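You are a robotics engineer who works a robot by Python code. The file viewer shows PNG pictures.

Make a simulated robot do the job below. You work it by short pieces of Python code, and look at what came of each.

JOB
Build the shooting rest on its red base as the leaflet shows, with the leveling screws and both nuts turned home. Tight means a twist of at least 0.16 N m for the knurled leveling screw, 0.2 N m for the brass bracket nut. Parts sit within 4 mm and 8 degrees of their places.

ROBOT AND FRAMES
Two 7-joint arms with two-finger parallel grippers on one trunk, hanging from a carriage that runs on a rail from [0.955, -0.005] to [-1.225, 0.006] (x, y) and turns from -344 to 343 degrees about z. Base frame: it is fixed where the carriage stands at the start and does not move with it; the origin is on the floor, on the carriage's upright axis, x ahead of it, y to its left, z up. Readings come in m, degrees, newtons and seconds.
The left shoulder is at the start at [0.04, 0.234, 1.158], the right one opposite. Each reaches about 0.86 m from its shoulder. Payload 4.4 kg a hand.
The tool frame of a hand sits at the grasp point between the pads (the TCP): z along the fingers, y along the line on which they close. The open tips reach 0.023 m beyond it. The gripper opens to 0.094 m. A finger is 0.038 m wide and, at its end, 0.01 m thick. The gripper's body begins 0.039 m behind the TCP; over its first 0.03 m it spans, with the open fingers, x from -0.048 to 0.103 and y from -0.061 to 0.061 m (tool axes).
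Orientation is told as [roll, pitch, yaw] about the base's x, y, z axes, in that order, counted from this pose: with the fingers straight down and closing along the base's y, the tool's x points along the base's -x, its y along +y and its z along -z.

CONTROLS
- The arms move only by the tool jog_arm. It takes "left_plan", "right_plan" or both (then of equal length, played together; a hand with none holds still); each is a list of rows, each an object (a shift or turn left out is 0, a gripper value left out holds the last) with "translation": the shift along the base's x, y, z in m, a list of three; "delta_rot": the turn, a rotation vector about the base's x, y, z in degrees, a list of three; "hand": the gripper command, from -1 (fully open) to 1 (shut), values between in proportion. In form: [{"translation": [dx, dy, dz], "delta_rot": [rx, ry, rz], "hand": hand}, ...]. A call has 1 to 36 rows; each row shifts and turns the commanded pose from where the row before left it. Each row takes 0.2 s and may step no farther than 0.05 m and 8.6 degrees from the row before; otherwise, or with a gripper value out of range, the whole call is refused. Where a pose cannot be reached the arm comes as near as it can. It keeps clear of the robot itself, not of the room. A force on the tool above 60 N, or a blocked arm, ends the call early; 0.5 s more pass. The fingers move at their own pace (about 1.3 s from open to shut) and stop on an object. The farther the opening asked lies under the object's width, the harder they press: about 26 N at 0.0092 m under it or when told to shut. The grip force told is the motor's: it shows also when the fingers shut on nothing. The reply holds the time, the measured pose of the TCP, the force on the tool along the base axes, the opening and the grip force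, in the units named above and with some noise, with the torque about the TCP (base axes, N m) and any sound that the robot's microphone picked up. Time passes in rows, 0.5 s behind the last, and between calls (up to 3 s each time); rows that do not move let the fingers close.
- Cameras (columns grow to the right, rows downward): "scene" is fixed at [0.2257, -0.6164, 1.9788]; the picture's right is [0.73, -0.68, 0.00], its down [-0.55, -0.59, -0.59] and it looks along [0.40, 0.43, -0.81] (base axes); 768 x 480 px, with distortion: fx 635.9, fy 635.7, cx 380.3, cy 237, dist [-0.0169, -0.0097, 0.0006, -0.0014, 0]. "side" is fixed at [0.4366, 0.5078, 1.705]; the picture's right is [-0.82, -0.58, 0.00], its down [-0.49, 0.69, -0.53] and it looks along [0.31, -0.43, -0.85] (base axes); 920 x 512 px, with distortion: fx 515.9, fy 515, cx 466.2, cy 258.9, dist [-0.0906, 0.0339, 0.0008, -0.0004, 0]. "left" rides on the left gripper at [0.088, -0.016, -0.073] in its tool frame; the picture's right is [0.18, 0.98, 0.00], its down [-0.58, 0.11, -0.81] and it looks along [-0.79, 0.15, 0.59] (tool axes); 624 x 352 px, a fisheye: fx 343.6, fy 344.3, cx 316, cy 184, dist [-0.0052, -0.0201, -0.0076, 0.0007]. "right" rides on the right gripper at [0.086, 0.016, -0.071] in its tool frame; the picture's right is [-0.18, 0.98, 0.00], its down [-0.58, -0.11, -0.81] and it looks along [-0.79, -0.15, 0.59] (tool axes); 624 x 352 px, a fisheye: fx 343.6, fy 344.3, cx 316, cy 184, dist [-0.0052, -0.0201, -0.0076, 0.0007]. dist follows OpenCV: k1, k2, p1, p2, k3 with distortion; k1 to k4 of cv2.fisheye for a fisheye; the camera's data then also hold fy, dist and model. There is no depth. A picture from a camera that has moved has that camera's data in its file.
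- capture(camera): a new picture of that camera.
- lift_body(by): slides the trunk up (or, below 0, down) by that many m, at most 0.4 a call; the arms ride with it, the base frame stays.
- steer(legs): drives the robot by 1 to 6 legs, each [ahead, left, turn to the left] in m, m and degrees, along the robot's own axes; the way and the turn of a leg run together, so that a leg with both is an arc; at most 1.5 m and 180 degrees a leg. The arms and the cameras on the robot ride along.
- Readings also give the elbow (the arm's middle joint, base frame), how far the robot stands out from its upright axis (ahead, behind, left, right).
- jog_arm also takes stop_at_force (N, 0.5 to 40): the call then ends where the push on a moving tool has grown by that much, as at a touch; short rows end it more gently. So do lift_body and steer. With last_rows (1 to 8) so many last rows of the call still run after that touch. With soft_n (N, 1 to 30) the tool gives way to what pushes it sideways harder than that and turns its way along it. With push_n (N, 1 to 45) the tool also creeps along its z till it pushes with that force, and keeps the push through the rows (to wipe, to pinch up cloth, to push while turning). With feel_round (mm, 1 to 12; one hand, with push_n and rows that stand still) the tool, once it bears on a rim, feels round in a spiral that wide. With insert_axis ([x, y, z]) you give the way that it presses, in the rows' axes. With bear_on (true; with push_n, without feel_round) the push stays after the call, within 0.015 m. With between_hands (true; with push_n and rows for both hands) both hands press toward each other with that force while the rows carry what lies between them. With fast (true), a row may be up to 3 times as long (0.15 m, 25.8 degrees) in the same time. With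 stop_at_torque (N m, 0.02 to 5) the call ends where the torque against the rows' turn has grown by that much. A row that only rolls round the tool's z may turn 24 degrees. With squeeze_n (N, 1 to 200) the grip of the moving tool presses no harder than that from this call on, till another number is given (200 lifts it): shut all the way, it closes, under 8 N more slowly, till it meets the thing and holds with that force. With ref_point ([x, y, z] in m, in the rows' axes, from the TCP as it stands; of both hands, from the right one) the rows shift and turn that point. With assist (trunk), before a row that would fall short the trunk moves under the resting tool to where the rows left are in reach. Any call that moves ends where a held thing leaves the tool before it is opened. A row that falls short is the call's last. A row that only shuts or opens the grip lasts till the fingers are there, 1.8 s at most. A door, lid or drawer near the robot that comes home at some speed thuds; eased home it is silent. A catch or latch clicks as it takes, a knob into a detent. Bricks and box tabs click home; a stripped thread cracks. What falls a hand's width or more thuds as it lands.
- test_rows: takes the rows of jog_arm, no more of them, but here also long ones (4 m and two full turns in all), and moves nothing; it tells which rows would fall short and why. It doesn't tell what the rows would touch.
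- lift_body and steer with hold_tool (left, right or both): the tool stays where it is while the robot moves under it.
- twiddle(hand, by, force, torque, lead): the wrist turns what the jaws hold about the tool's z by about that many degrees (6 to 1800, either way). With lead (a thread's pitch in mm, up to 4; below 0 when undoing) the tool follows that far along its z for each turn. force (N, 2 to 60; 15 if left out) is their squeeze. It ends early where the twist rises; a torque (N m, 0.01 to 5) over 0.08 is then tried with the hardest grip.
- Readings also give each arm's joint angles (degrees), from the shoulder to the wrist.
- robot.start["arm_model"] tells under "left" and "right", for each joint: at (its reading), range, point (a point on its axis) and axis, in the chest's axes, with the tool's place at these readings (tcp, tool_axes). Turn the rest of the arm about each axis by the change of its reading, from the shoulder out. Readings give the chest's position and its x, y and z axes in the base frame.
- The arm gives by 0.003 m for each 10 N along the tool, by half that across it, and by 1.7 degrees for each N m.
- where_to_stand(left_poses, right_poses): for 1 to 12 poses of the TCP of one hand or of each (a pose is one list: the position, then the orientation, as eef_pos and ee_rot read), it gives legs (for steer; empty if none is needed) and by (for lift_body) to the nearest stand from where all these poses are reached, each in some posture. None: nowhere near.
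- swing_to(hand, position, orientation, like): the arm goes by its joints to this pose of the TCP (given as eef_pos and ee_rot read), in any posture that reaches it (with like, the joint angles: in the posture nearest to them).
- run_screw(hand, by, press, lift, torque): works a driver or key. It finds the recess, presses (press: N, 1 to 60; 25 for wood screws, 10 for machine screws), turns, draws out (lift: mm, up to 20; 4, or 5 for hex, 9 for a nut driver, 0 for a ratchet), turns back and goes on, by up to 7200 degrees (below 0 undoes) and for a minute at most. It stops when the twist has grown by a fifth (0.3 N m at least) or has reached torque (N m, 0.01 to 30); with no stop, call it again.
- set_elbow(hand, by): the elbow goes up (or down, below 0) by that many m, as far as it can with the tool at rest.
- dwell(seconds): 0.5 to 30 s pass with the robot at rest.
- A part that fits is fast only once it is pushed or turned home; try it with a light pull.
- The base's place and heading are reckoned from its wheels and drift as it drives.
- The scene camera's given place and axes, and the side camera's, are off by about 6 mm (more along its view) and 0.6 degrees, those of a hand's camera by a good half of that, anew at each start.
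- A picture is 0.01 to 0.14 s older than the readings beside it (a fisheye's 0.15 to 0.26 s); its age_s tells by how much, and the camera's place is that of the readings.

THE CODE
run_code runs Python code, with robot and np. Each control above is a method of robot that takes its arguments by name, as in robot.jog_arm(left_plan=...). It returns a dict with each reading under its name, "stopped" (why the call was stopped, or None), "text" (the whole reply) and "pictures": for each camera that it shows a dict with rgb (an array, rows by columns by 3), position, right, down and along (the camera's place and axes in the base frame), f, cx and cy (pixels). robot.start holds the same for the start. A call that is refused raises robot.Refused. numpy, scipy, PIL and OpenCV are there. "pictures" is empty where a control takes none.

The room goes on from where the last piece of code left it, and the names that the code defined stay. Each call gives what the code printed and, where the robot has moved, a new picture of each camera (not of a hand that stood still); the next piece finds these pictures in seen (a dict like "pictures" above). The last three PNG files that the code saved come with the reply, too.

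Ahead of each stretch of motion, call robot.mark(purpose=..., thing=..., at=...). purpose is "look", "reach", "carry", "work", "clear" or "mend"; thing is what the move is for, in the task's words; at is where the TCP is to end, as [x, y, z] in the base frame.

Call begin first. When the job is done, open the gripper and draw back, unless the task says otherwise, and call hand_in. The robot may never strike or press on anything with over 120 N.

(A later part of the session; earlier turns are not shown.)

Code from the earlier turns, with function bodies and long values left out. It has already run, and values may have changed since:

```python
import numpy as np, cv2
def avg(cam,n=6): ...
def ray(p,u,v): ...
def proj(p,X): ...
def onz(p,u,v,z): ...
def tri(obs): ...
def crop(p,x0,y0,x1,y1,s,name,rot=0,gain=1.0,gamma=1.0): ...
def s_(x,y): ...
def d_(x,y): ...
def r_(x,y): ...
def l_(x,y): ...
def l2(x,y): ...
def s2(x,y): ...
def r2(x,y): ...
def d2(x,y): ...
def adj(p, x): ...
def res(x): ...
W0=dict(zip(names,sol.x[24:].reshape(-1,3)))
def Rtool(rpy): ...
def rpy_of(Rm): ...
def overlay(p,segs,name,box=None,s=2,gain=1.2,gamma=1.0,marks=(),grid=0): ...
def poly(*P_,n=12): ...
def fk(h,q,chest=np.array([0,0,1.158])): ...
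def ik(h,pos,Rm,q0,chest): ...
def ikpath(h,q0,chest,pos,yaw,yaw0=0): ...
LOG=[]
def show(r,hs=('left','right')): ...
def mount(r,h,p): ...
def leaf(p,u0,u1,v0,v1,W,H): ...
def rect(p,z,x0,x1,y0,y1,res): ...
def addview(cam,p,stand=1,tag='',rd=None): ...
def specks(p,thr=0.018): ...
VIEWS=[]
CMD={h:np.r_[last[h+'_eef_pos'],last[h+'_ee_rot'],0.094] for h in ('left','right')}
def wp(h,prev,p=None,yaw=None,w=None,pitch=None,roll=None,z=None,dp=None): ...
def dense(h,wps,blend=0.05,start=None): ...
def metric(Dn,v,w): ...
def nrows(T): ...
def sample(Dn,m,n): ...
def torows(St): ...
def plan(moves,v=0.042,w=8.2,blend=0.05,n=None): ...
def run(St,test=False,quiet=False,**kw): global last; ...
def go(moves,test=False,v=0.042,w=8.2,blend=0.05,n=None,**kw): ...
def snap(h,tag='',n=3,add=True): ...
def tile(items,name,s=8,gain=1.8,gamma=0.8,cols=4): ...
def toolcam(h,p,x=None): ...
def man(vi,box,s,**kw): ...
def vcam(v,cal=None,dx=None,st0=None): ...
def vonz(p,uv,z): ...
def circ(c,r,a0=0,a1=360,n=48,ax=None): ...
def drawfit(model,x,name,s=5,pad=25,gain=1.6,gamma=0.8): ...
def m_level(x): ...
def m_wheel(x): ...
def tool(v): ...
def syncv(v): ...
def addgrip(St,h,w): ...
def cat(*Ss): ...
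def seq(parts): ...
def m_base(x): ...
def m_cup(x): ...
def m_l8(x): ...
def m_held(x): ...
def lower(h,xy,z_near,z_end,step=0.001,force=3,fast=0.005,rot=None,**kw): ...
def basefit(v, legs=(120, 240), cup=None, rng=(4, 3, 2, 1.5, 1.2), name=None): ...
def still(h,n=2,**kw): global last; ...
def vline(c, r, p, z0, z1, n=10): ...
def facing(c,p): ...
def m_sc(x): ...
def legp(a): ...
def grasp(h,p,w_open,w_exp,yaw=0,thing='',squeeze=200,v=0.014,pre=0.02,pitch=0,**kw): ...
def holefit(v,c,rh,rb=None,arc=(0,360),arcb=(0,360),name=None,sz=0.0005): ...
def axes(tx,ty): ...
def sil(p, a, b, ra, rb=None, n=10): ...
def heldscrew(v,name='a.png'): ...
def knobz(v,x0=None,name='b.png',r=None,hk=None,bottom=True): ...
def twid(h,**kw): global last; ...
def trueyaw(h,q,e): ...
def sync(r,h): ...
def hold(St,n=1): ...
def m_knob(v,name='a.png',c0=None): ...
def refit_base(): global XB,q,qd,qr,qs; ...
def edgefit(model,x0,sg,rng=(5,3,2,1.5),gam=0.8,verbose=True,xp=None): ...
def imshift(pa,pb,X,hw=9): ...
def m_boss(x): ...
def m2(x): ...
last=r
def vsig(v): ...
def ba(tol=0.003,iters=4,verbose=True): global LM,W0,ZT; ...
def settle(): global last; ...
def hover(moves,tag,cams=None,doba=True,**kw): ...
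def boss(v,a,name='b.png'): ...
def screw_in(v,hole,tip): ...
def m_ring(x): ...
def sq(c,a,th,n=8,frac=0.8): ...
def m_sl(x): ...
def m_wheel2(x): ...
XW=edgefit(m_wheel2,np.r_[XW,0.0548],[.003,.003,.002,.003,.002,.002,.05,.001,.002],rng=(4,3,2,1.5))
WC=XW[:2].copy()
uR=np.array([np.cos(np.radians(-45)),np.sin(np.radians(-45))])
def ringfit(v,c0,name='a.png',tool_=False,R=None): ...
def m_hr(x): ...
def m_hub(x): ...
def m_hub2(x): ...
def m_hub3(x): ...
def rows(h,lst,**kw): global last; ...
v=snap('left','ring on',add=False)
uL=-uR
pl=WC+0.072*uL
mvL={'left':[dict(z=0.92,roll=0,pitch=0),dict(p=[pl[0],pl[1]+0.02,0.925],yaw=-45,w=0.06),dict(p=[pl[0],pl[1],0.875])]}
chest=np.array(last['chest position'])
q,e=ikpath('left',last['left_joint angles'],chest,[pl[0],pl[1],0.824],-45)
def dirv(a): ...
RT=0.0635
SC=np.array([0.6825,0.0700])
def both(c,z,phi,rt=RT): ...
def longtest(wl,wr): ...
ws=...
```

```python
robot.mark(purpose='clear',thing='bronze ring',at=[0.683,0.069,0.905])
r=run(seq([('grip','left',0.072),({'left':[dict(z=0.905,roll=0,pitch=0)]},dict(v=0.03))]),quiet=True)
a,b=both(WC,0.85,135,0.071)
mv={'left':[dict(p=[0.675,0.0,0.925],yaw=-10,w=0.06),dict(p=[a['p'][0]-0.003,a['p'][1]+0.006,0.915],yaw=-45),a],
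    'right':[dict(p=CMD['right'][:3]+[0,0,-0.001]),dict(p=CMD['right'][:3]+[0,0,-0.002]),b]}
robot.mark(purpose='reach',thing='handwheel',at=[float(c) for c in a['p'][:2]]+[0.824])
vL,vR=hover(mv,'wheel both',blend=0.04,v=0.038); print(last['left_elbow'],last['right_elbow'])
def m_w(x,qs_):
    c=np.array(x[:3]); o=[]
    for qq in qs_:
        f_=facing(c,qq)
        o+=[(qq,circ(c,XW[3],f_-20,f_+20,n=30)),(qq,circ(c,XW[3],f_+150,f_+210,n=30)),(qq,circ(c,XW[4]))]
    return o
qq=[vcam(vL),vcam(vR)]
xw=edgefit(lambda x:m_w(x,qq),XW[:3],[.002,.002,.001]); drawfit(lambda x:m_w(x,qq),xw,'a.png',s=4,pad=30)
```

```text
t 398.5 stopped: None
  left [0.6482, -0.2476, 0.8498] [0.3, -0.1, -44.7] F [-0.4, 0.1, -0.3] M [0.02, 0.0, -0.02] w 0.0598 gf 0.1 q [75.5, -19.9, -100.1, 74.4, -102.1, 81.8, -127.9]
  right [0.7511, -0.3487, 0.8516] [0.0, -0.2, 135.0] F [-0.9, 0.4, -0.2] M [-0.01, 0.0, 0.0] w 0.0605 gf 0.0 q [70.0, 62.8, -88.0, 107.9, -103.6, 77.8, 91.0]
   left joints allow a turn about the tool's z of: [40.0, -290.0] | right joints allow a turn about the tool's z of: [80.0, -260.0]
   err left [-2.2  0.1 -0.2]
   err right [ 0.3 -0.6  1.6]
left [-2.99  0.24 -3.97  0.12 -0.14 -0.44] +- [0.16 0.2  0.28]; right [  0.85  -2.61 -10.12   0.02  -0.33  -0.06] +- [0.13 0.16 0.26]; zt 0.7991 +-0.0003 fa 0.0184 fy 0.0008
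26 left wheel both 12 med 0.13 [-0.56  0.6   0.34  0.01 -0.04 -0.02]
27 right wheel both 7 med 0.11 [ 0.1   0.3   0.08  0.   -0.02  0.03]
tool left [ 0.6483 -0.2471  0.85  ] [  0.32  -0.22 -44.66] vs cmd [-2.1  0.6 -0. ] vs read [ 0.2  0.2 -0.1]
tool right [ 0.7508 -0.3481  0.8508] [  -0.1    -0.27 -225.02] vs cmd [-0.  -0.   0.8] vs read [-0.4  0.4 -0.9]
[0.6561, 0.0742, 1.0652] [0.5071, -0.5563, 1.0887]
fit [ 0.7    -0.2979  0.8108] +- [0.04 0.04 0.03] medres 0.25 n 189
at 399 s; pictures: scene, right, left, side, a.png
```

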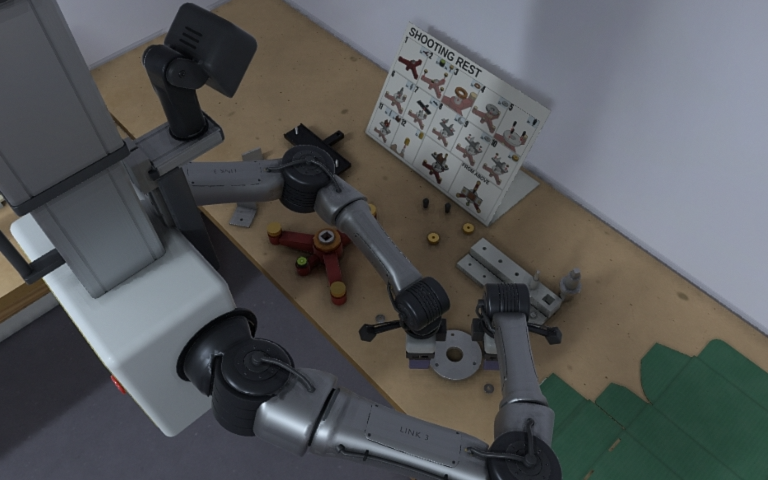

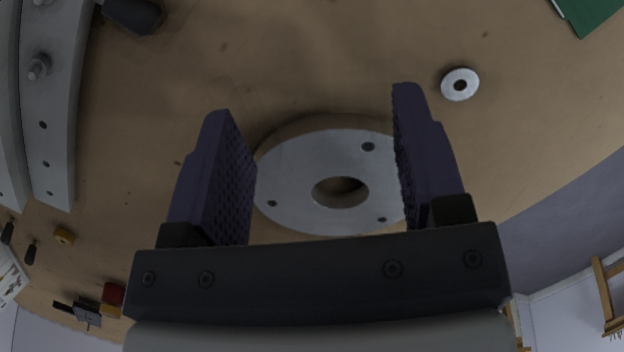

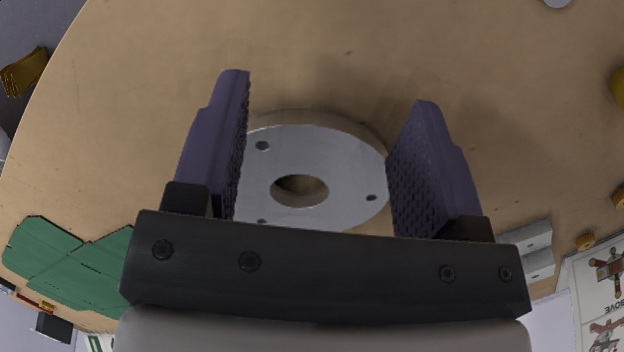

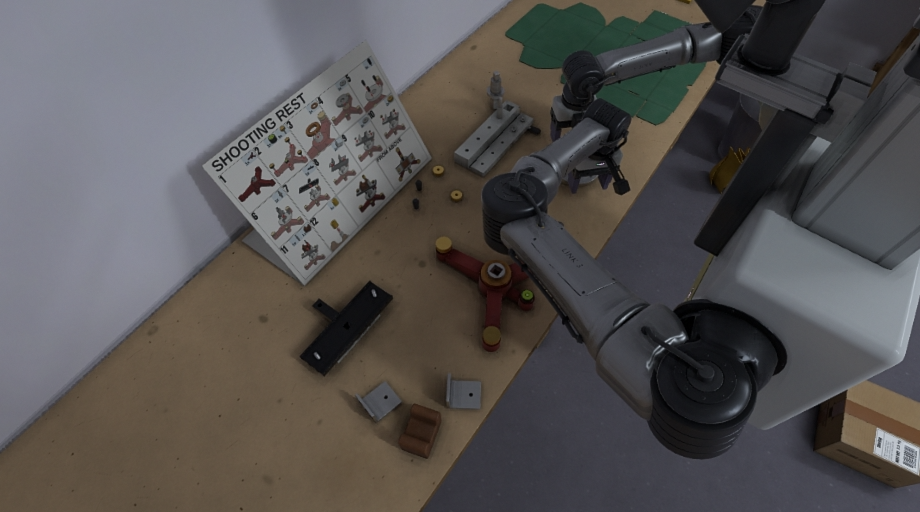

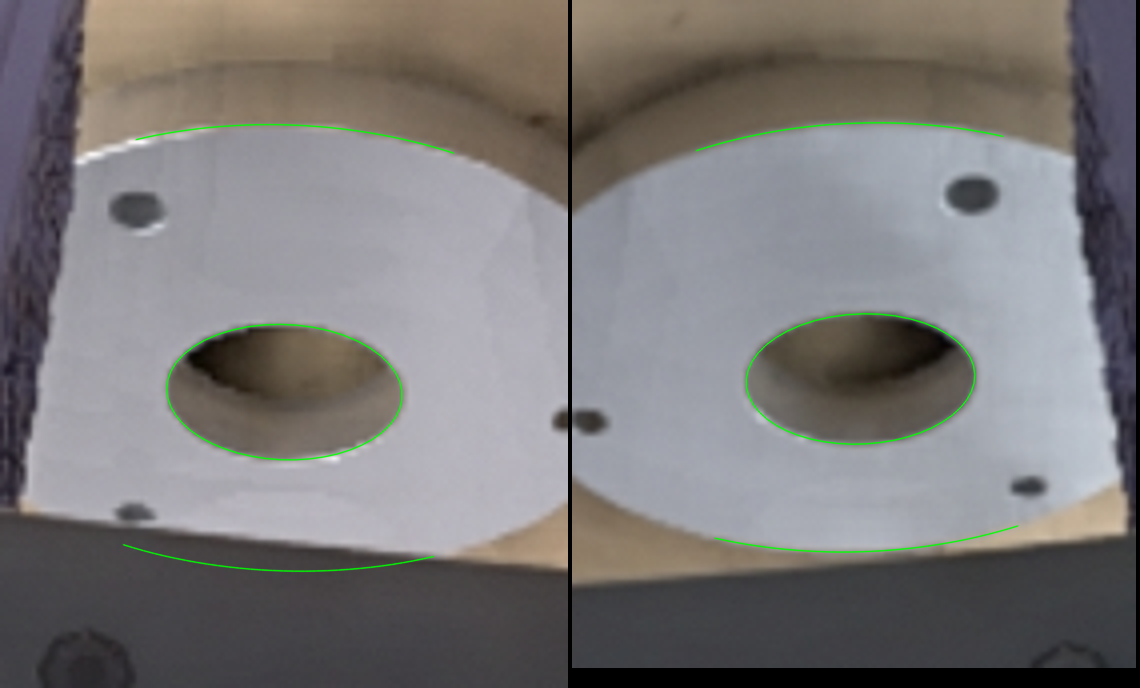

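```python
WC=xw[:2].copy()
a1,b1=both(WC,0.832,135,0.069); a2,b2=both(WC,0.8242,135,0.0655)
robot.mark(purpose='reach',thing='handwheel',at=[float(c) for c in b2['p']])
r=go({'left':[a1,a2],'right':[b1,b2]},v=0.009,blend=0.006)
def rows2(lst,ref=None,**kw):
    global last
    pl=[dict(translation=[float(c) for c in d[:3]],delta_rot=[0,0,float(d[3]) if len(d)>3 else 0.]) for d in lst]
    if ref is not None: kw['ref_point']=[float(c) for c in ref]
    r=robot.jog_arm(left_plan=pl,right_plan=pl,**kw); LOG.append(r); last=r; show(r)
    for h in ('left','right'): sync(r,h)
    a,b=np.array(r['left_eef_pos']),np.array(r['right_eef_pos']); print('mid',((a+b)/2).round(4),'sep %.4f dz %.4f'%(np.linalg.norm((a-b)[:2]),(a-b)[2]),'phi %.1f'%np.degrees(np.arctan2(*(a-b)[1::-1])))
    return r
def refpt(): return (np.array(last['left_eef_pos'])-np.array(last['right_eef_pos']))/2
if min(r['left_eef_pos'][2],r['right_eef_pos'][2])>0.822 and max(r['left_eef_pos'][2],r['right_eef_pos'][2])<0.8275:
    r=rows2([[0,0,0]]*4,ref=refpt(),push_n=15,between_hands=True)
```

```text
t 400.3 stopped: None
  left [0.6527, -0.2518, 0.8238] [-0.2, -0.1, -45.2] F [-0.3, 0.4, 0.3] M [-0.02, 0.0, 0.0] w 0.0598 gf 0.0 q [73.2, -20.7, -101.9, 70.9, -103.1, 79.3, -130.4]
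  right [0.7459, -0.346, 0.8259] [-0.1, 0.3, 135.0] F [0.4, 0.3, -0.6] M [0.01, 0.01, 0.03] w 0.0605 gf 0.1 q [67.3, 62.0, -88.9, 107.5, -106.5, 75.2, 92.2]
   left joints allow a turn about the tool's z of: [40.0, -270.0] | right joints allow a turn about the tool's z of: [80.0, -260.0]
   err left [-1.  -0.2 -0.4]
   err right [-0.5 -1.7  1.7]
t 401.5 stopped: None
  left [0.6555, -0.2555, 0.8232] [-0.3, 0.4, -45.4] F [-11.1, 9.2, 1.9] M [0.17, 0.16, -0.06] w 0.0605 gf 2.1 q [73.0, -21.5, -101.8, 69.1, -102.5, 79.6, -131.8]
  right [0.7457, -0.3431, 0.8248] [0.1, 1.0, 134.7] F [11.4, -10.1, 0.4] M [-0.2, -0.11, -0.09] w 0.0615 gf 3.3 q [67.2, 62.0, -88.9, 108.2, -107.6, 75.6, 93.5]
   left joints allow a turn about the tool's z of: [40.0, -150.0] | right joints allow a turn about the tool's z of: [80.0, -170.0]
mid [ 0.7006 -0.2993  0.824 ] sep 0.1257 dz -0.0016 phi 135.8
at 402 s; pictures: scene, right, left, side
```

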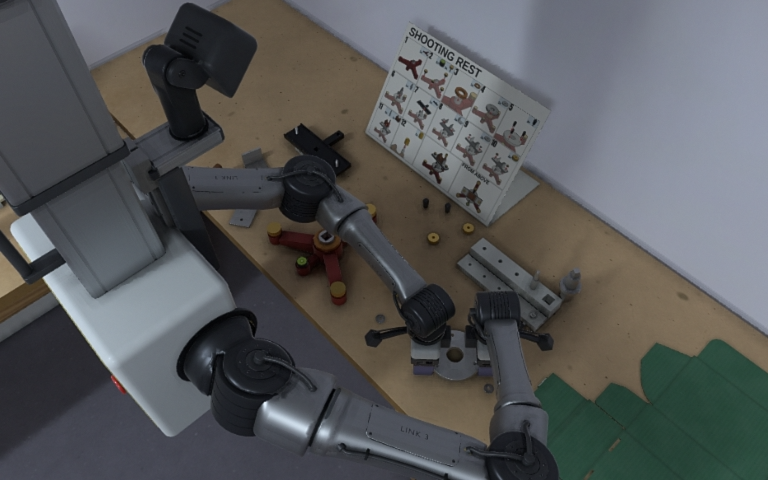

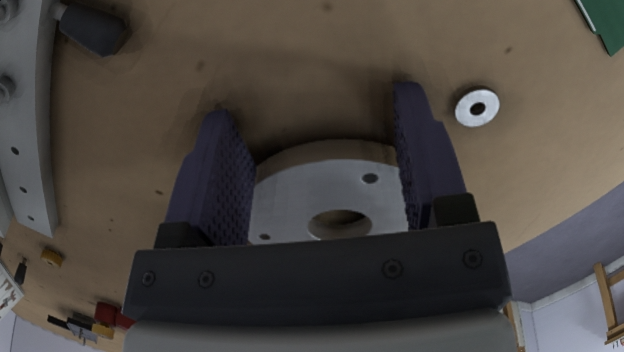

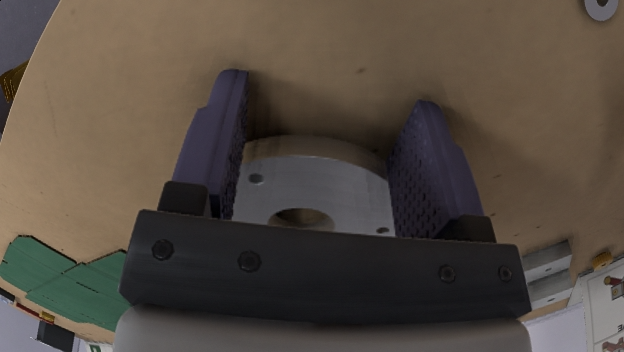

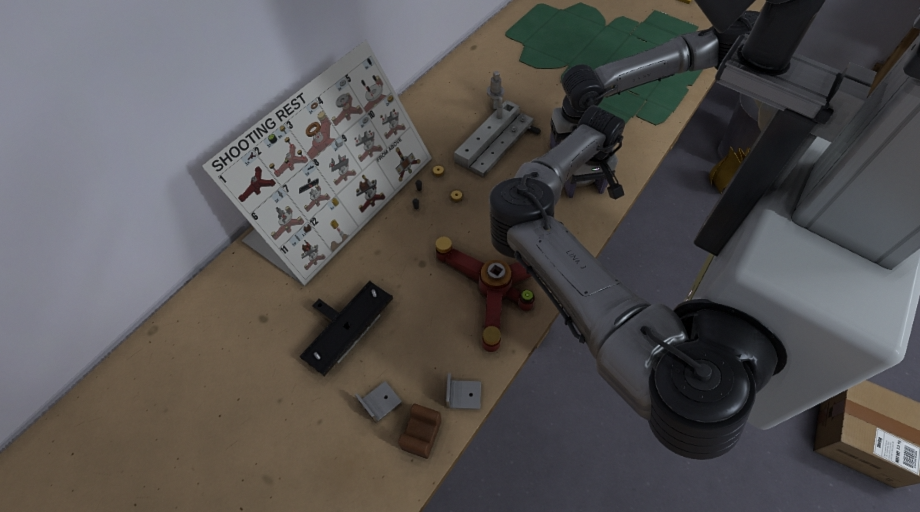

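```python
robot.mark(purpose='carry',thing='handwheel',at=[0.7356,0.035,0.876])
r=rows2([[0,0,0.002],[0,0,0.005],[0,0,0.007],[0,0,0.006],[0,0,0],[0,0,0],[0,0,0]],ref=refpt(),push_n=15,between_hands=True)
vL=snap('left','wheel up',add=False); vR=snap('right','wheel up',add=False)
tile([(vL['p'],200,110,240,130),(vR['p'],200,110,240,140-10)],'a.png',s=3,cols=2,gain=1.5)
```

```text
t 403.2 stopped: None
  left [0.6553, -0.256, 0.843] [-0.3, 0.5, -45.4] F [-11.0, 10.7, -0.8] M [0.12, 0.1, -0.04] w 0.0603 gf 2.1 q [74.9, -21.2, -100.5, 70.6, -101.3, 81.1, -131.1]
  right [0.7452, -0.3446, 0.8453] [0.1, 1.0, 134.7] F [12.0, -10.1, -1.5] M [-0.24, -0.2, -0.06] w 0.0615 gf 3.6 q [68.7, 62.8, -87.8, 109.8, -106.3, 77.7, 93.6]
   left joints allow a turn about the tool's z of: [40.0, -150.0] | right joints allow a turn about the tool's z of: [80.0, -170.0]
mid [ 0.7002 -0.3003  0.8442] sep 0.1262 dz -0.0023 phi 135.4
at 403 s; pictures: scene, right, left, side, a.png
```

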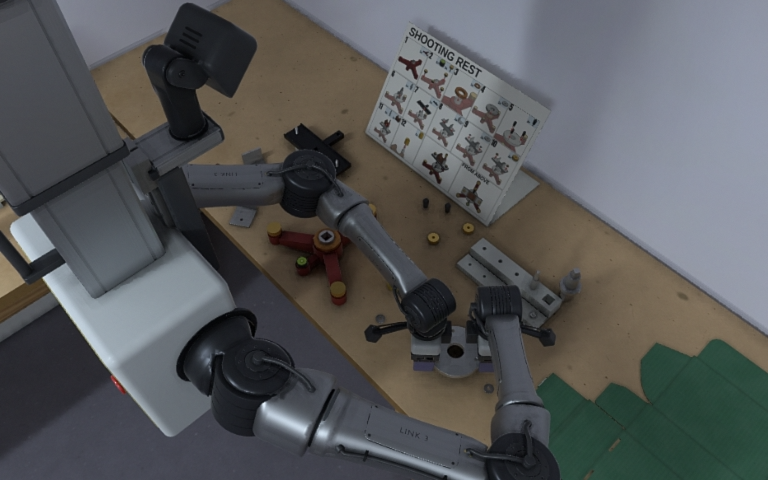

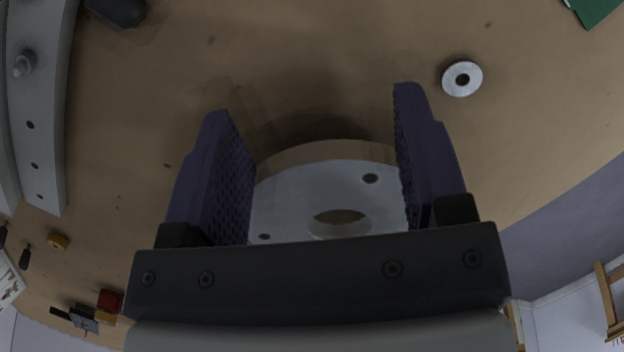

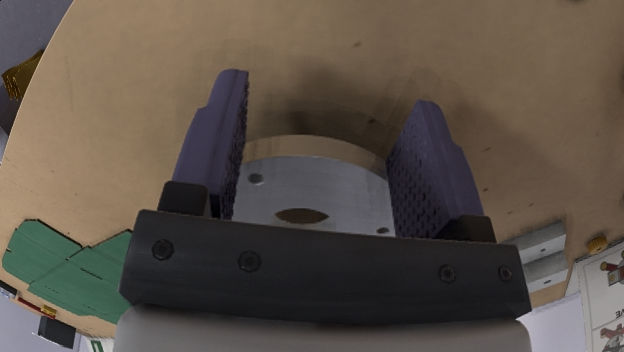

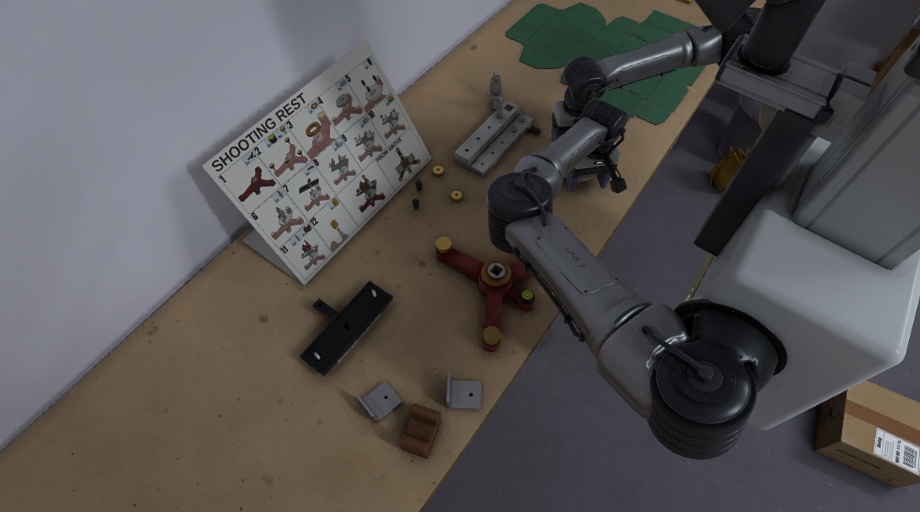

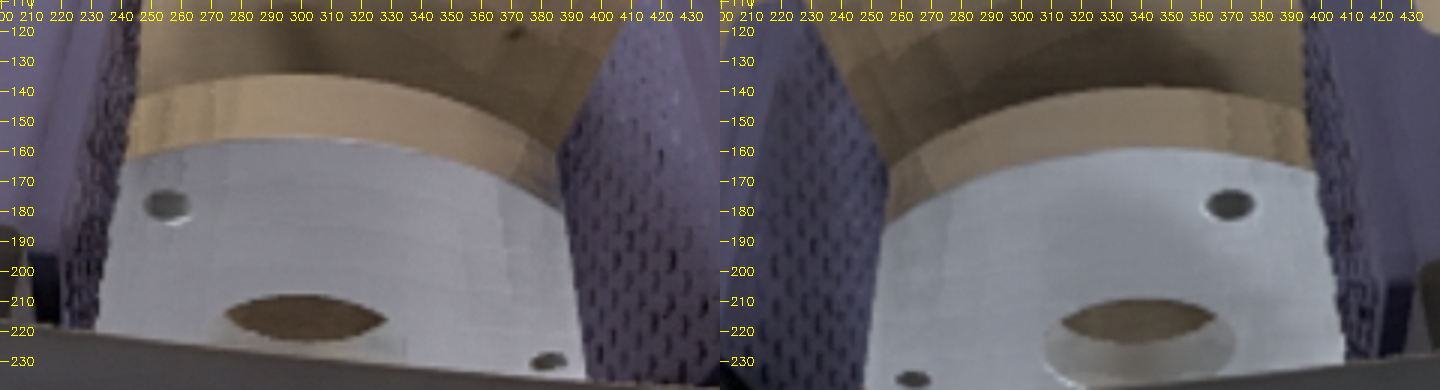

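```python
mid=(np.array(last['left_eef_pos'])+np.array(last['right_eef_pos']))/2
s0=np.r_[mid,0,0,0,0.06]
off=mid[:2]-WC-[0,-0.001]   # reading of the middle against the wheel's centre
Dn=dense('left',[dict(z=0.905),dict(p=[SC[0],SC[1],0.912],yaw=11.4),dict(z=0.895)],blend=0.04,start=s0)
m=metric(Dn,0.02,3); St=sample(Dn,m,nrows(m[-1])+1); d=np.diff(St,axis=0); print(len(d),off)
r=rows2([[*k[:3],k[5]] for k in d],ref=refpt(),push_n=15,between_hands=True)
settle(); show(last)
vL=snap('left','wheel over'); vR=snap('right','wheel over'); ba(0.003,iters=2,verbose=False); ba(0.002,iters=3,verbose=2)
tile([(vL['p'],190,60,260,180),(vR['p'],190,60,260,180)],'a.png',s=3,cols=2,gain=1.5)
```

```text
25 [ 0.00020201 -0.00135822]
t 405.4 stopped: stopped in row 9 (right hand): the held thing left the tool; the commanded pose is now the measured one
  left [0.6474, -0.1879, 0.9069] [-0.1, -0.2, -43.1] F [-2.0, -0.6, 0.4] M [0.04, 0.01, -0.02] w 0.0596 gf 0.1 q [81.6, -9.2, -96.4, 91.8, -98.6, 85.2, -120.8]
  right [0.7425, -0.2744, 0.907] [0.5, 0.3, 137.0] F [0.0, -0.8, 0.0] M [0.02, -0.02, -0.01] w 0.0602 gf 0.0 q [73.1, 56.1, -83.6, 115.3, -101.9, 87.4, 101.5]
   left joints allow a turn about the tool's z of: [50.0, -150.0] | right joints allow a turn about the tool's z of: [70.0, -270.0] | stopped in row 9 (right hand): the held thing left the tool; the commanded pose is now the measured one
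mid [ 0.695  -0.2312  0.907 ] sep 0.1286 dz -0.0001 phi 137.7
t 406.0 stopped: None
  left [0.6495, -0.1832, 0.907] [0.0, -0.2, -43.1] F [-0.3, -0.4, 0.2] M [-0.02, 0.02, 0.02] w 0.0596 gf 0.1 q [81.6, -9.1, -96.4, 91.9, -98.6, 85.2, -120.8]
  right [0.7432, -0.2712, 0.906] [0.3, 0.1, 137.3] F [0.2, -0.4, -0.1] M [0.01, 0.02, 0.02] w 0.0602 gf 0.0 q [73.1, 56.1, -83.6, 115.3, -101.9, 87.4, 101.5]
left [-3.01  0.17 -3.87  0.09 -0.13 -0.46] +- [0.15 0.19 0.26]; right [  0.85  -2.62 -10.08   0.02  -0.32  -0.06] +- [0.12 0.16 0.25]; zt 0.7991 +-0.0002 fa 0.0184 fy 0.0008
28 left wheel over 26 med 0.11 [-0.19  0.03  0.2  -0.08  0.03 -0.07]
29 right wheel over 16 med 0.15 [ 0.51  0.29  0.08 -0.04  0.03  0.04]
at 406 s; pictures: scene, right, left, side, a.png
```

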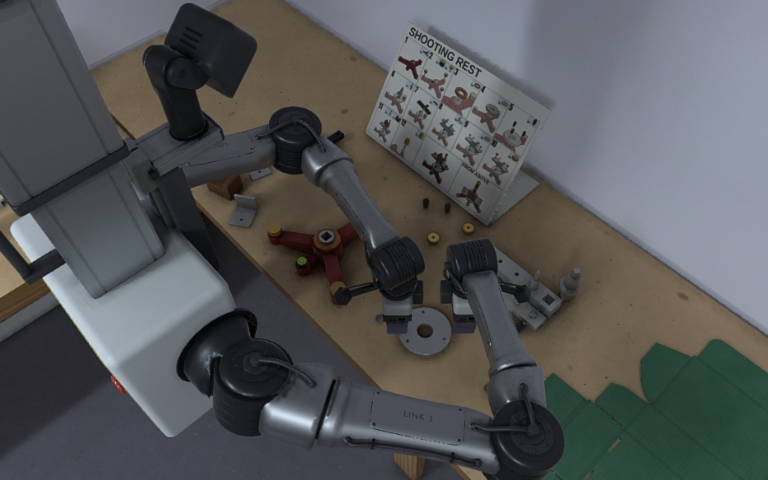

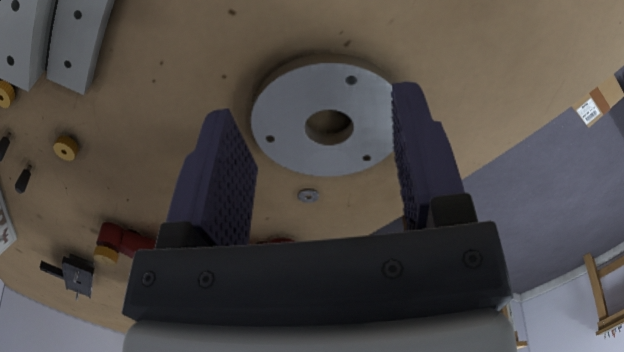

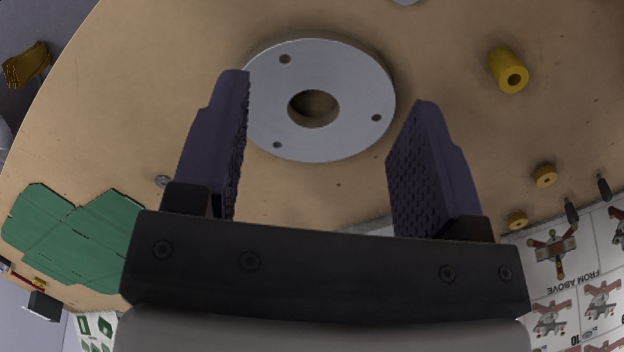

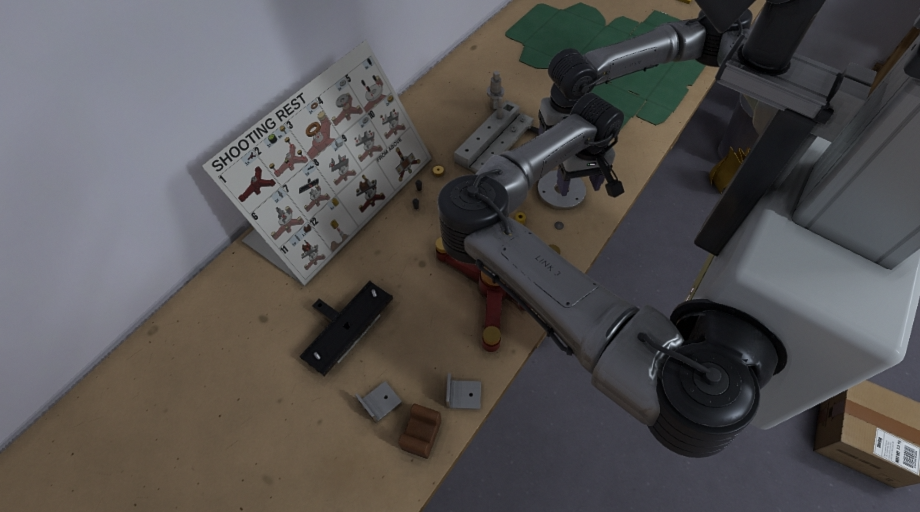

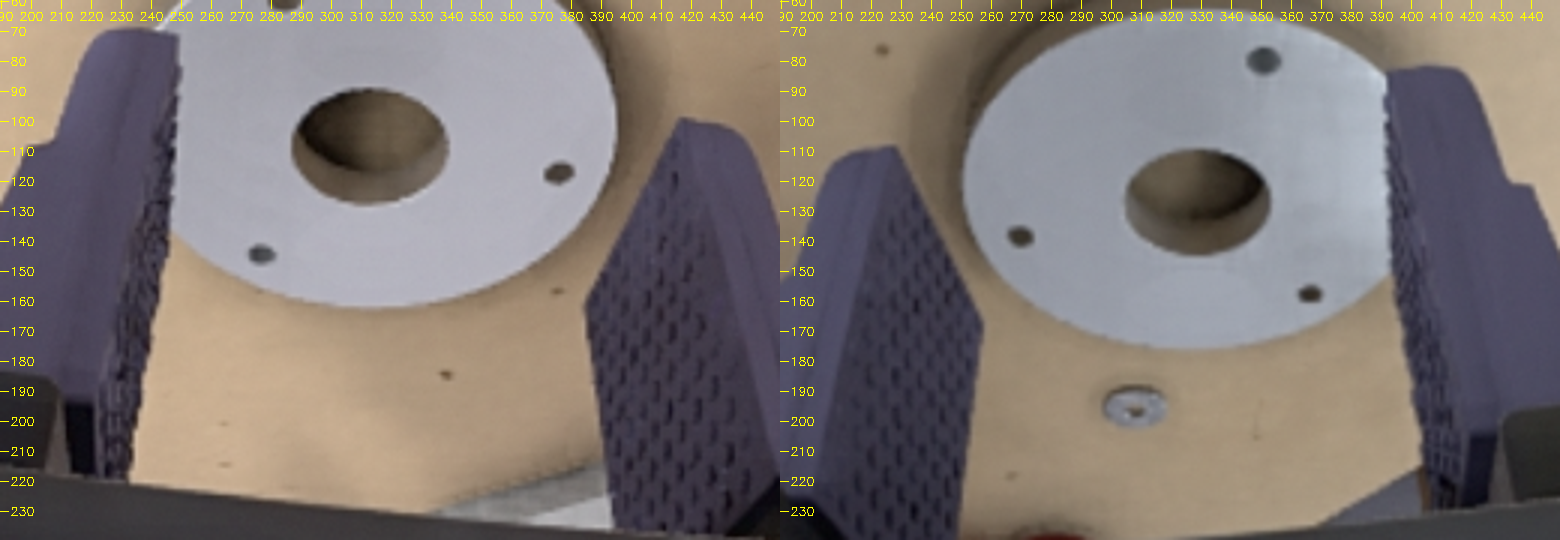

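```python
qq=[vcam(vL),vcam(vR)]
c0=onz(qq[0],313,108,0.8108); h0=onz(qq[0],376,117,0.8108); a0=np.arctan2(*(h0-c0)[1::-1]); print(c0,np.degrees(a0))
def m_w3(x,qs_):
    c=np.array(x[:3]); o=[]
    for q_ in qs_:
        f_=facing(c,q_)
        o+=[(q_,circ(c,XW[3],f_-25,f_+25,n=30)),(q_,circ(c,XW[3],f_+140,f_+220,n=30)),(q_,circ(c,XW[4]))]+[(q_,circ(c+[XW[5]*np.cos(x[3]+k*2*np.pi/3),XW[5]*np.sin(x[3]+k*2*np.pi/3),0],XW[7],n=16)) for k in range(3)]
    return o
xw=edgefit(lambda x:m_w3(x,qq),[*c0,a0],[.003,.003,.002,.05]); drawfit(lambda x:m_w3(x,qq),xw,'a.png',s=3.5,pad=10); print(np.degrees(xw[3]))
for k in ('washer2','cap','washer1'):
    print(k,[imshift(vcam(VIEWS[4]),seen['scene'],W0[k],5) if k=='washer1' else None, imshift(vcam(VIEWS[5]),seen['side'],W0[k],5)])
syncv(vL); syncv(vR); WC=xw[:2].copy(); turn=60-np.degrees(xw[3])
for phi in (150,160):
    ws=[both(WC,0.86,phi,0.071),both(WC,0.824,phi,0.069),both(WC,0.824,phi,0.059),both(WC,0.90,phi,0.059),both((WC+SC)/2,0.90,phi+turn/2,0.059),both(SC,0.90,phi+turn,0.059),both(SC,0.876,phi+turn,0.059)]
    longtest([w_[0] for w_ in ws],[w_[1] for w_ in ws])
```

```text
[ 0.6940989  -0.21921137  0.8108    ] 48.336851597238926
fit [ 0.695  -0.2203  0.8105  0.8658] +- [0.04 0.04 0.04 1.81] medres 0.25 n 312
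49.60430016805974
washer2 [None, (array([-0.08,  0.16]), 0.94)]
Traceback (most recent call last):
  File "code62", line 12, in <module>
    print(k,[imshift(vcam(VIEWS[4]),seen['scene'],W0[k],5) if k=='washer1' else None, imshift(vcam(VIEWS[5]),seen['side'],W0[k],5)])
                                                                                      ~~~~~~~^^^^^^^^^^^^^^^^^^^^^^^^^^^^^^^^^^^^^
  File "code35", line 32, in imshift
    cc,M=cv2.findTransformECC(f(pa),f(pb),np.eye(2,3,dtype=np.float32),cv2.MOTION_TRANSLATION,(3,50,1e-5),None,3)
         ~~~~~~~~~~~~~~~~~~~~^^^^^^^^^^^^^^^^^^^^^^^^^^^^^^^^^^^^^^^^^^^^^^^^^^^^^^^^^^^^^^^^^^^^^^^^^^^^^^^^^^^^
cv2.error: OpenCV(4.12.0) /io/opencv/modules/video/src/ecc.cpp:589: error: (-7:Iterations do not converge) The algorithm stopped before its convergence. The correlation is going to be minimized. Images may be uncorrelated or non-overlapped in function 'findTransformECC'
at 406 s; pictures: a.png
```

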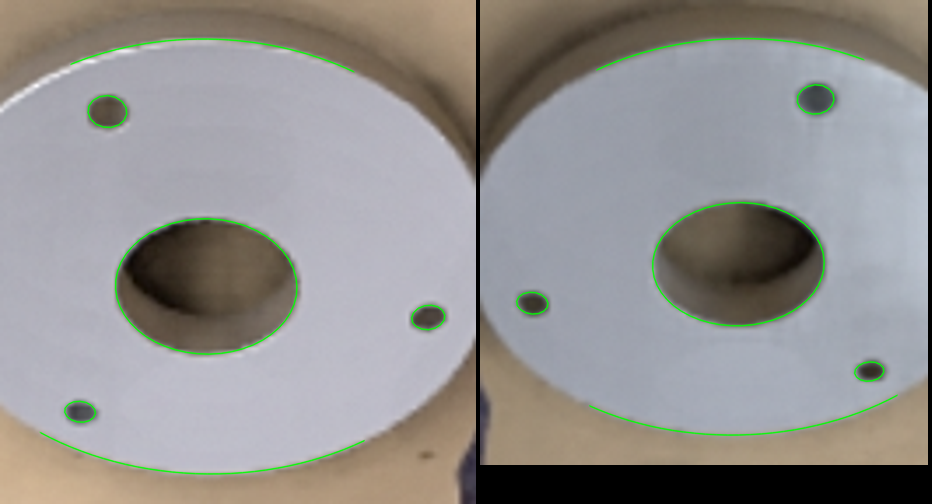

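```python
syncv(vL); syncv(vR); WC=xw[:2].copy(); turn=60-np.degrees(xw[3])
for phi in (150,160):
    ws=[both(WC,0.86,phi,0.071),both(WC,0.824,phi,0.069),both(WC,0.824,phi,0.059),both(WC,0.90,phi,0.059),both((WC+SC)/2,0.90,phi+turn/2,0.059),both(SC,0.90,phi+turn,0.059),both(SC,0.876,phi+turn,0.059)]
    longtest([w_[0] for w_ in ws],[w_[1] for w_ in ws])
print([l for l in LOG[-1]['text'].split('\n') if 'sound' in l or 'chest' in l or 'trunk' in l], [l for l in LOG[-2]['text'].split('\n') if 'chest' in l or 'trunk' in l])
```

```text
tool left [ 0.6487 -0.1833  0.9065] [ -0.09  -0.31 -43.05] vs cmd [ 1.3  4.6 -0.4] vs read [-0.8 -0.1 -0.5]
tool right [ 0.743  -0.2706  0.9058] [   0.39    0.15 -222.79] vs cmd [ 0.5  3.8 -1.2] vs read [-0.2  0.6 -0.2]
every row is in reach
every row is in reach
['trunk travel left (down, up): [-0.373, 0.397]', 'chest position: [0.2853, -0.0029, 1.1558]', 'chest axes: [[1.0, -0.007, -0.0005], [0.007, 1.0, -0.0018], [0.0005, 0.0018, 1.0]]'] ['trunk travel left (down, up): [-0.373, 0.397]', 'chest position: [0.2867, -0.002, 1.1565]', 'chest axes: [[1.0, -0.0066, -0.0001], [0.0066, 1.0, 0.0001], [0.0001, -0.0001, 1.0]]']
at 406 s; pictures: scene, side
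```

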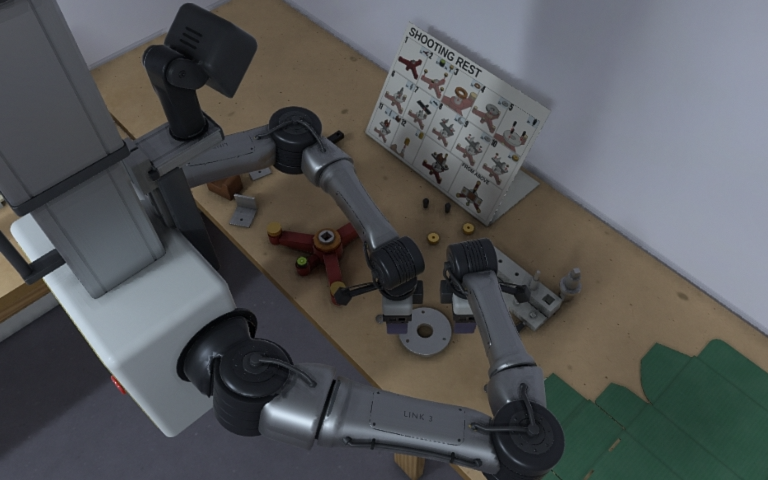

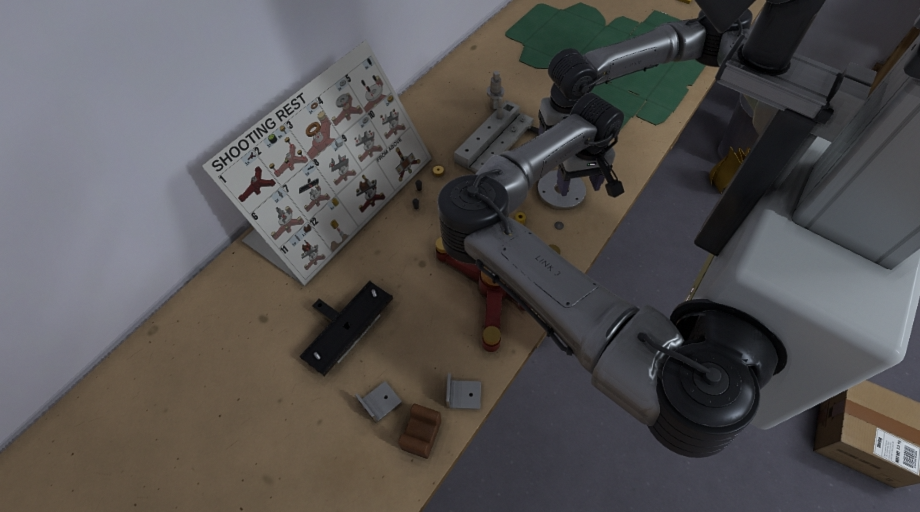

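```python
PH=160
a0_,b0_=both(WC,0.862,PH,0.071); a1,b1=both(WC,0.836,PH,0.070); a2,b2=both(WC,0.8238,PH,0.0655)
robot.mark(purpose='mend',thing='handwheel',at=[float(c) for c in b2['p']])
r=run(seq([({'left':[a0_,a1,a2],'right':[b0_,b1,b2]},dict(v=0.013,w=5,blend=0.012))]))
if min(r['left_eef_pos'][2],r['right_eef_pos'][2])>0.8215 and max(r['left_eef_pos'][2],r['right_eef_pos'][2])<0.8265:
    r=rows2([[0,0,0]]*5,ref=refpt(),push_n=25,between_hands=True)
    vL=snap('left','wheel sq',add=False); vR=snap('right','wheel sq',add=False)
    tile([(vL['p'],200,110,240,130),(vR['p'],200,110,240,130)],'a.png',s=3,cols=2,gain=1.5)
```

```text
t 408.4 stopped: None
  left [0.6325, -0.1993, 0.8241] [0.1, 0.2, -20.2] F [-0.2, 0.0, 0.0] M [0.02, -0.01, 0.03] w 0.0596 gf 0.0 q [73.6, -12.3, -102.4, 86.0, -105.4, 80.6, -98.4]
  right [0.757, -0.2433, 0.8248] [0.1, 0.2, 159.6] F [-0.2, 0.2, 0.2] M [-0.04, -0.01, -0.02] w 0.0602 gf 0.1 q [66.9, 49.5, -87.9, 108.0, -109.4, 80.2, 80.0]
   left joints allow a turn about the tool's z of: [70.0, -290.0] | right joints allow a turn about the tool's z of: [90.0, -250.0]
   err left [-1.  -1.4  0.3]
   err right [ 0.4 -0.6  1. ]
t 409.6 stopped: None
  left [0.6359, -0.2006, 0.8255] [0.3, 1.2, -20.2] F [-20.8, 11.7, 3.4] M [0.16, 0.14, 0.18] w 0.0611 gf 4.3 q [73.6, -12.8, -102.2, 84.6, -104.3, 80.8, -99.6]
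  right [0.7526, -0.2444, 0.826] [0.1, 1.5, 159.5] F [21.5, -11.3, 0.4] M [-0.23, -0.34, 0.14] w 0.0615 gf 3.2 q [66.7, 50.0, -87.9, 109.5, -111.0, 80.2, 81.2]
   left joints allow a turn about the tool's z of: [70.0, -140.0] | right joints allow a turn about the tool's z of: [90.0, -170.0]
mid [ 0.6942 -0.2225  0.8258] sep 0.1246 dz -0.0005 phi 159.4
at 410 s; pictures: scene, right, left, side, a.png
```

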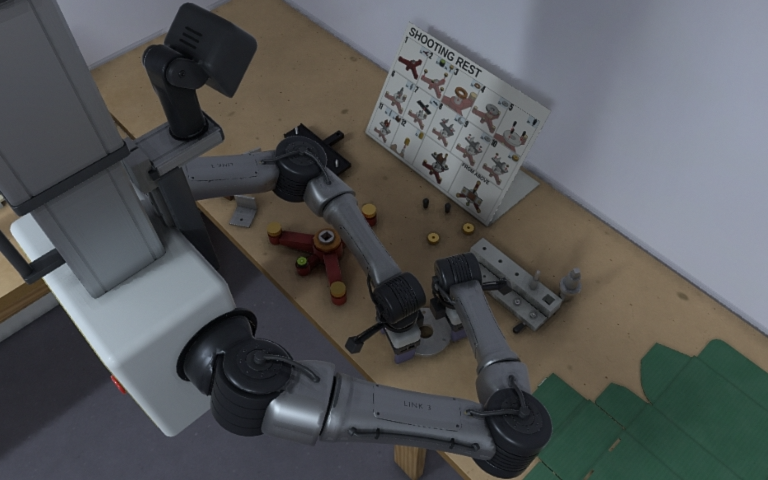

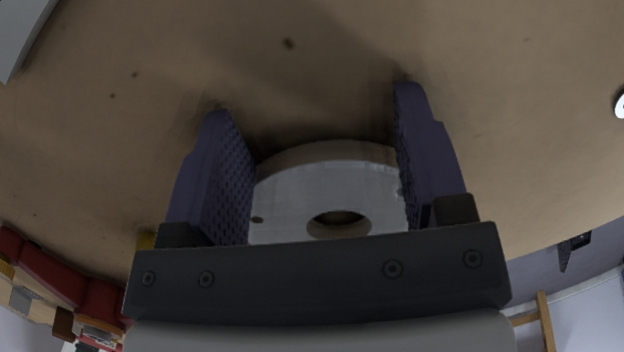

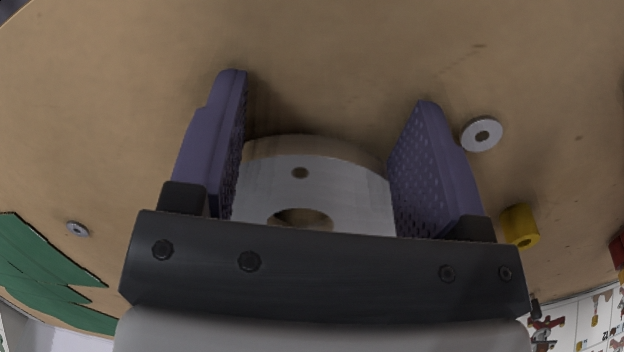

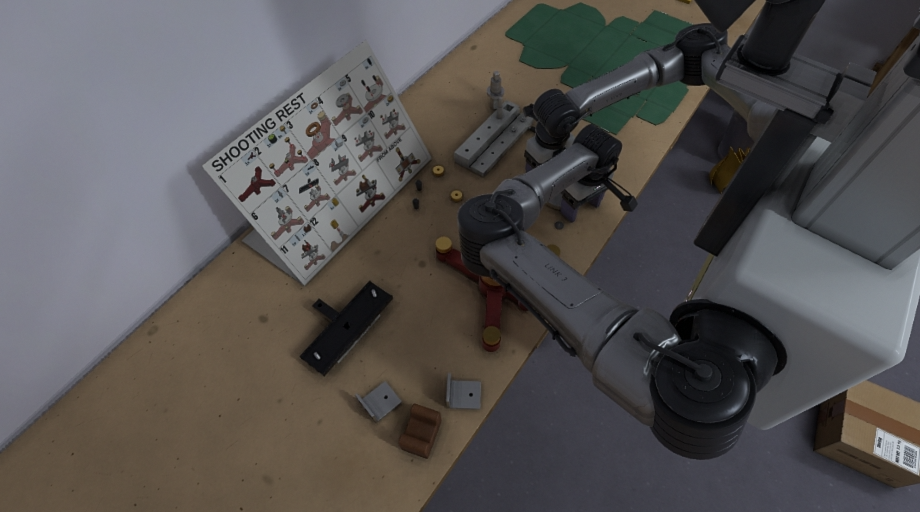

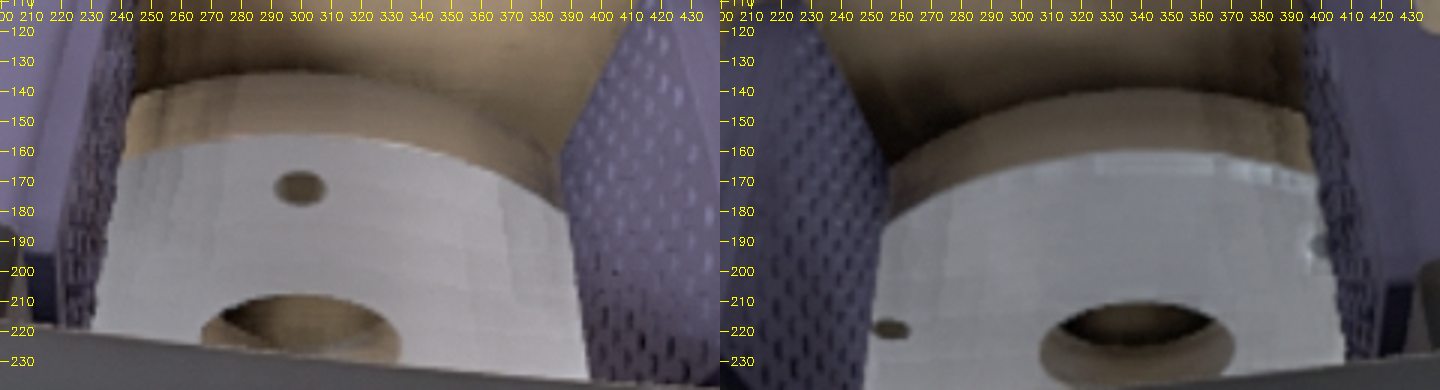

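```python
def carry2(wps,n,blend=0.03,ramp=5,**kw):
    mid=(np.array(last['left_eef_pos'])+np.array(last['right_eef_pos']))/2
    Dn=dense('left',wps,blend=blend,start=np.r_[mid,0,0,0,0.06]); m=metric(Dn,0.01,3)
    tt=np.linspace(0,n,n*20+1); vel=np.sin(np.clip(np.minimum(tt,n-tt)/ramp,0,1)*np.pi/2)**2
    s=np.r_[0,np.cumsum((vel[1:]+vel[:-1])/2)]; s=s/s[-1]*m[-1]
    St=np.stack([np.interp(s[::20],m,Dn[:,k]) for k in range(7)],1); d=np.diff(St,axis=0)
    print('max step',np.linalg.norm(d[:,:3],axis=1).max().round(4))
    return rows2([[*k[:3],k[5]] for k in d],ref=refpt(),between_hands=True,**kw)
robot.mark(purpose='carry',thing='handwheel',at=[0.744,0.06,0.876])
r=carry2([dict(z=0.892),dict(p=[0.690,-0.105,0.897],yaw=4.0)],35,blend=0.04,push_n=25)
vL=snap('left','wheel sq',add=False); vR=snap('right','wheel sq',add=False)
tile([(vL['p'],200,110,240,130),(vR['p'],200,110,240,130)],'a.png',s=3,cols=2,gain=1.5)
```

```text
max step 0.0057
t 417.0 stopped: None
  left [0.6313, -0.0857, 0.8936] [0.3, 1.3, -16.5] F [-22.8, 9.3, -1.0] M [0.11, 0.33, 0.14] w 0.0619 gf 5.3 q [80.6, 5.0, -98.1, 109.9, -100.6, 85.2, -90.1]
  right [0.7504, -0.1199, 0.8946] [-0.2, 1.4, 163.3] F [22.7, -8.7, -1.6] M [-0.14, -0.4, 0.07] w 0.0623 gf 5.3 q [72.4, 34.9, -84.5, 111.3, -106.6, 90.9, 91.9]
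   left joints allow a turn about the tool's z of: [80.0, -140.0] | right joints allow a turn about the tool's z of: [80.0, -170.0]
mid [ 0.6908 -0.1028  0.8941] sep 0.1239 dz -0.0010 phi 164.0
at 417 s; pictures: scene, right, left, side, a.png
```

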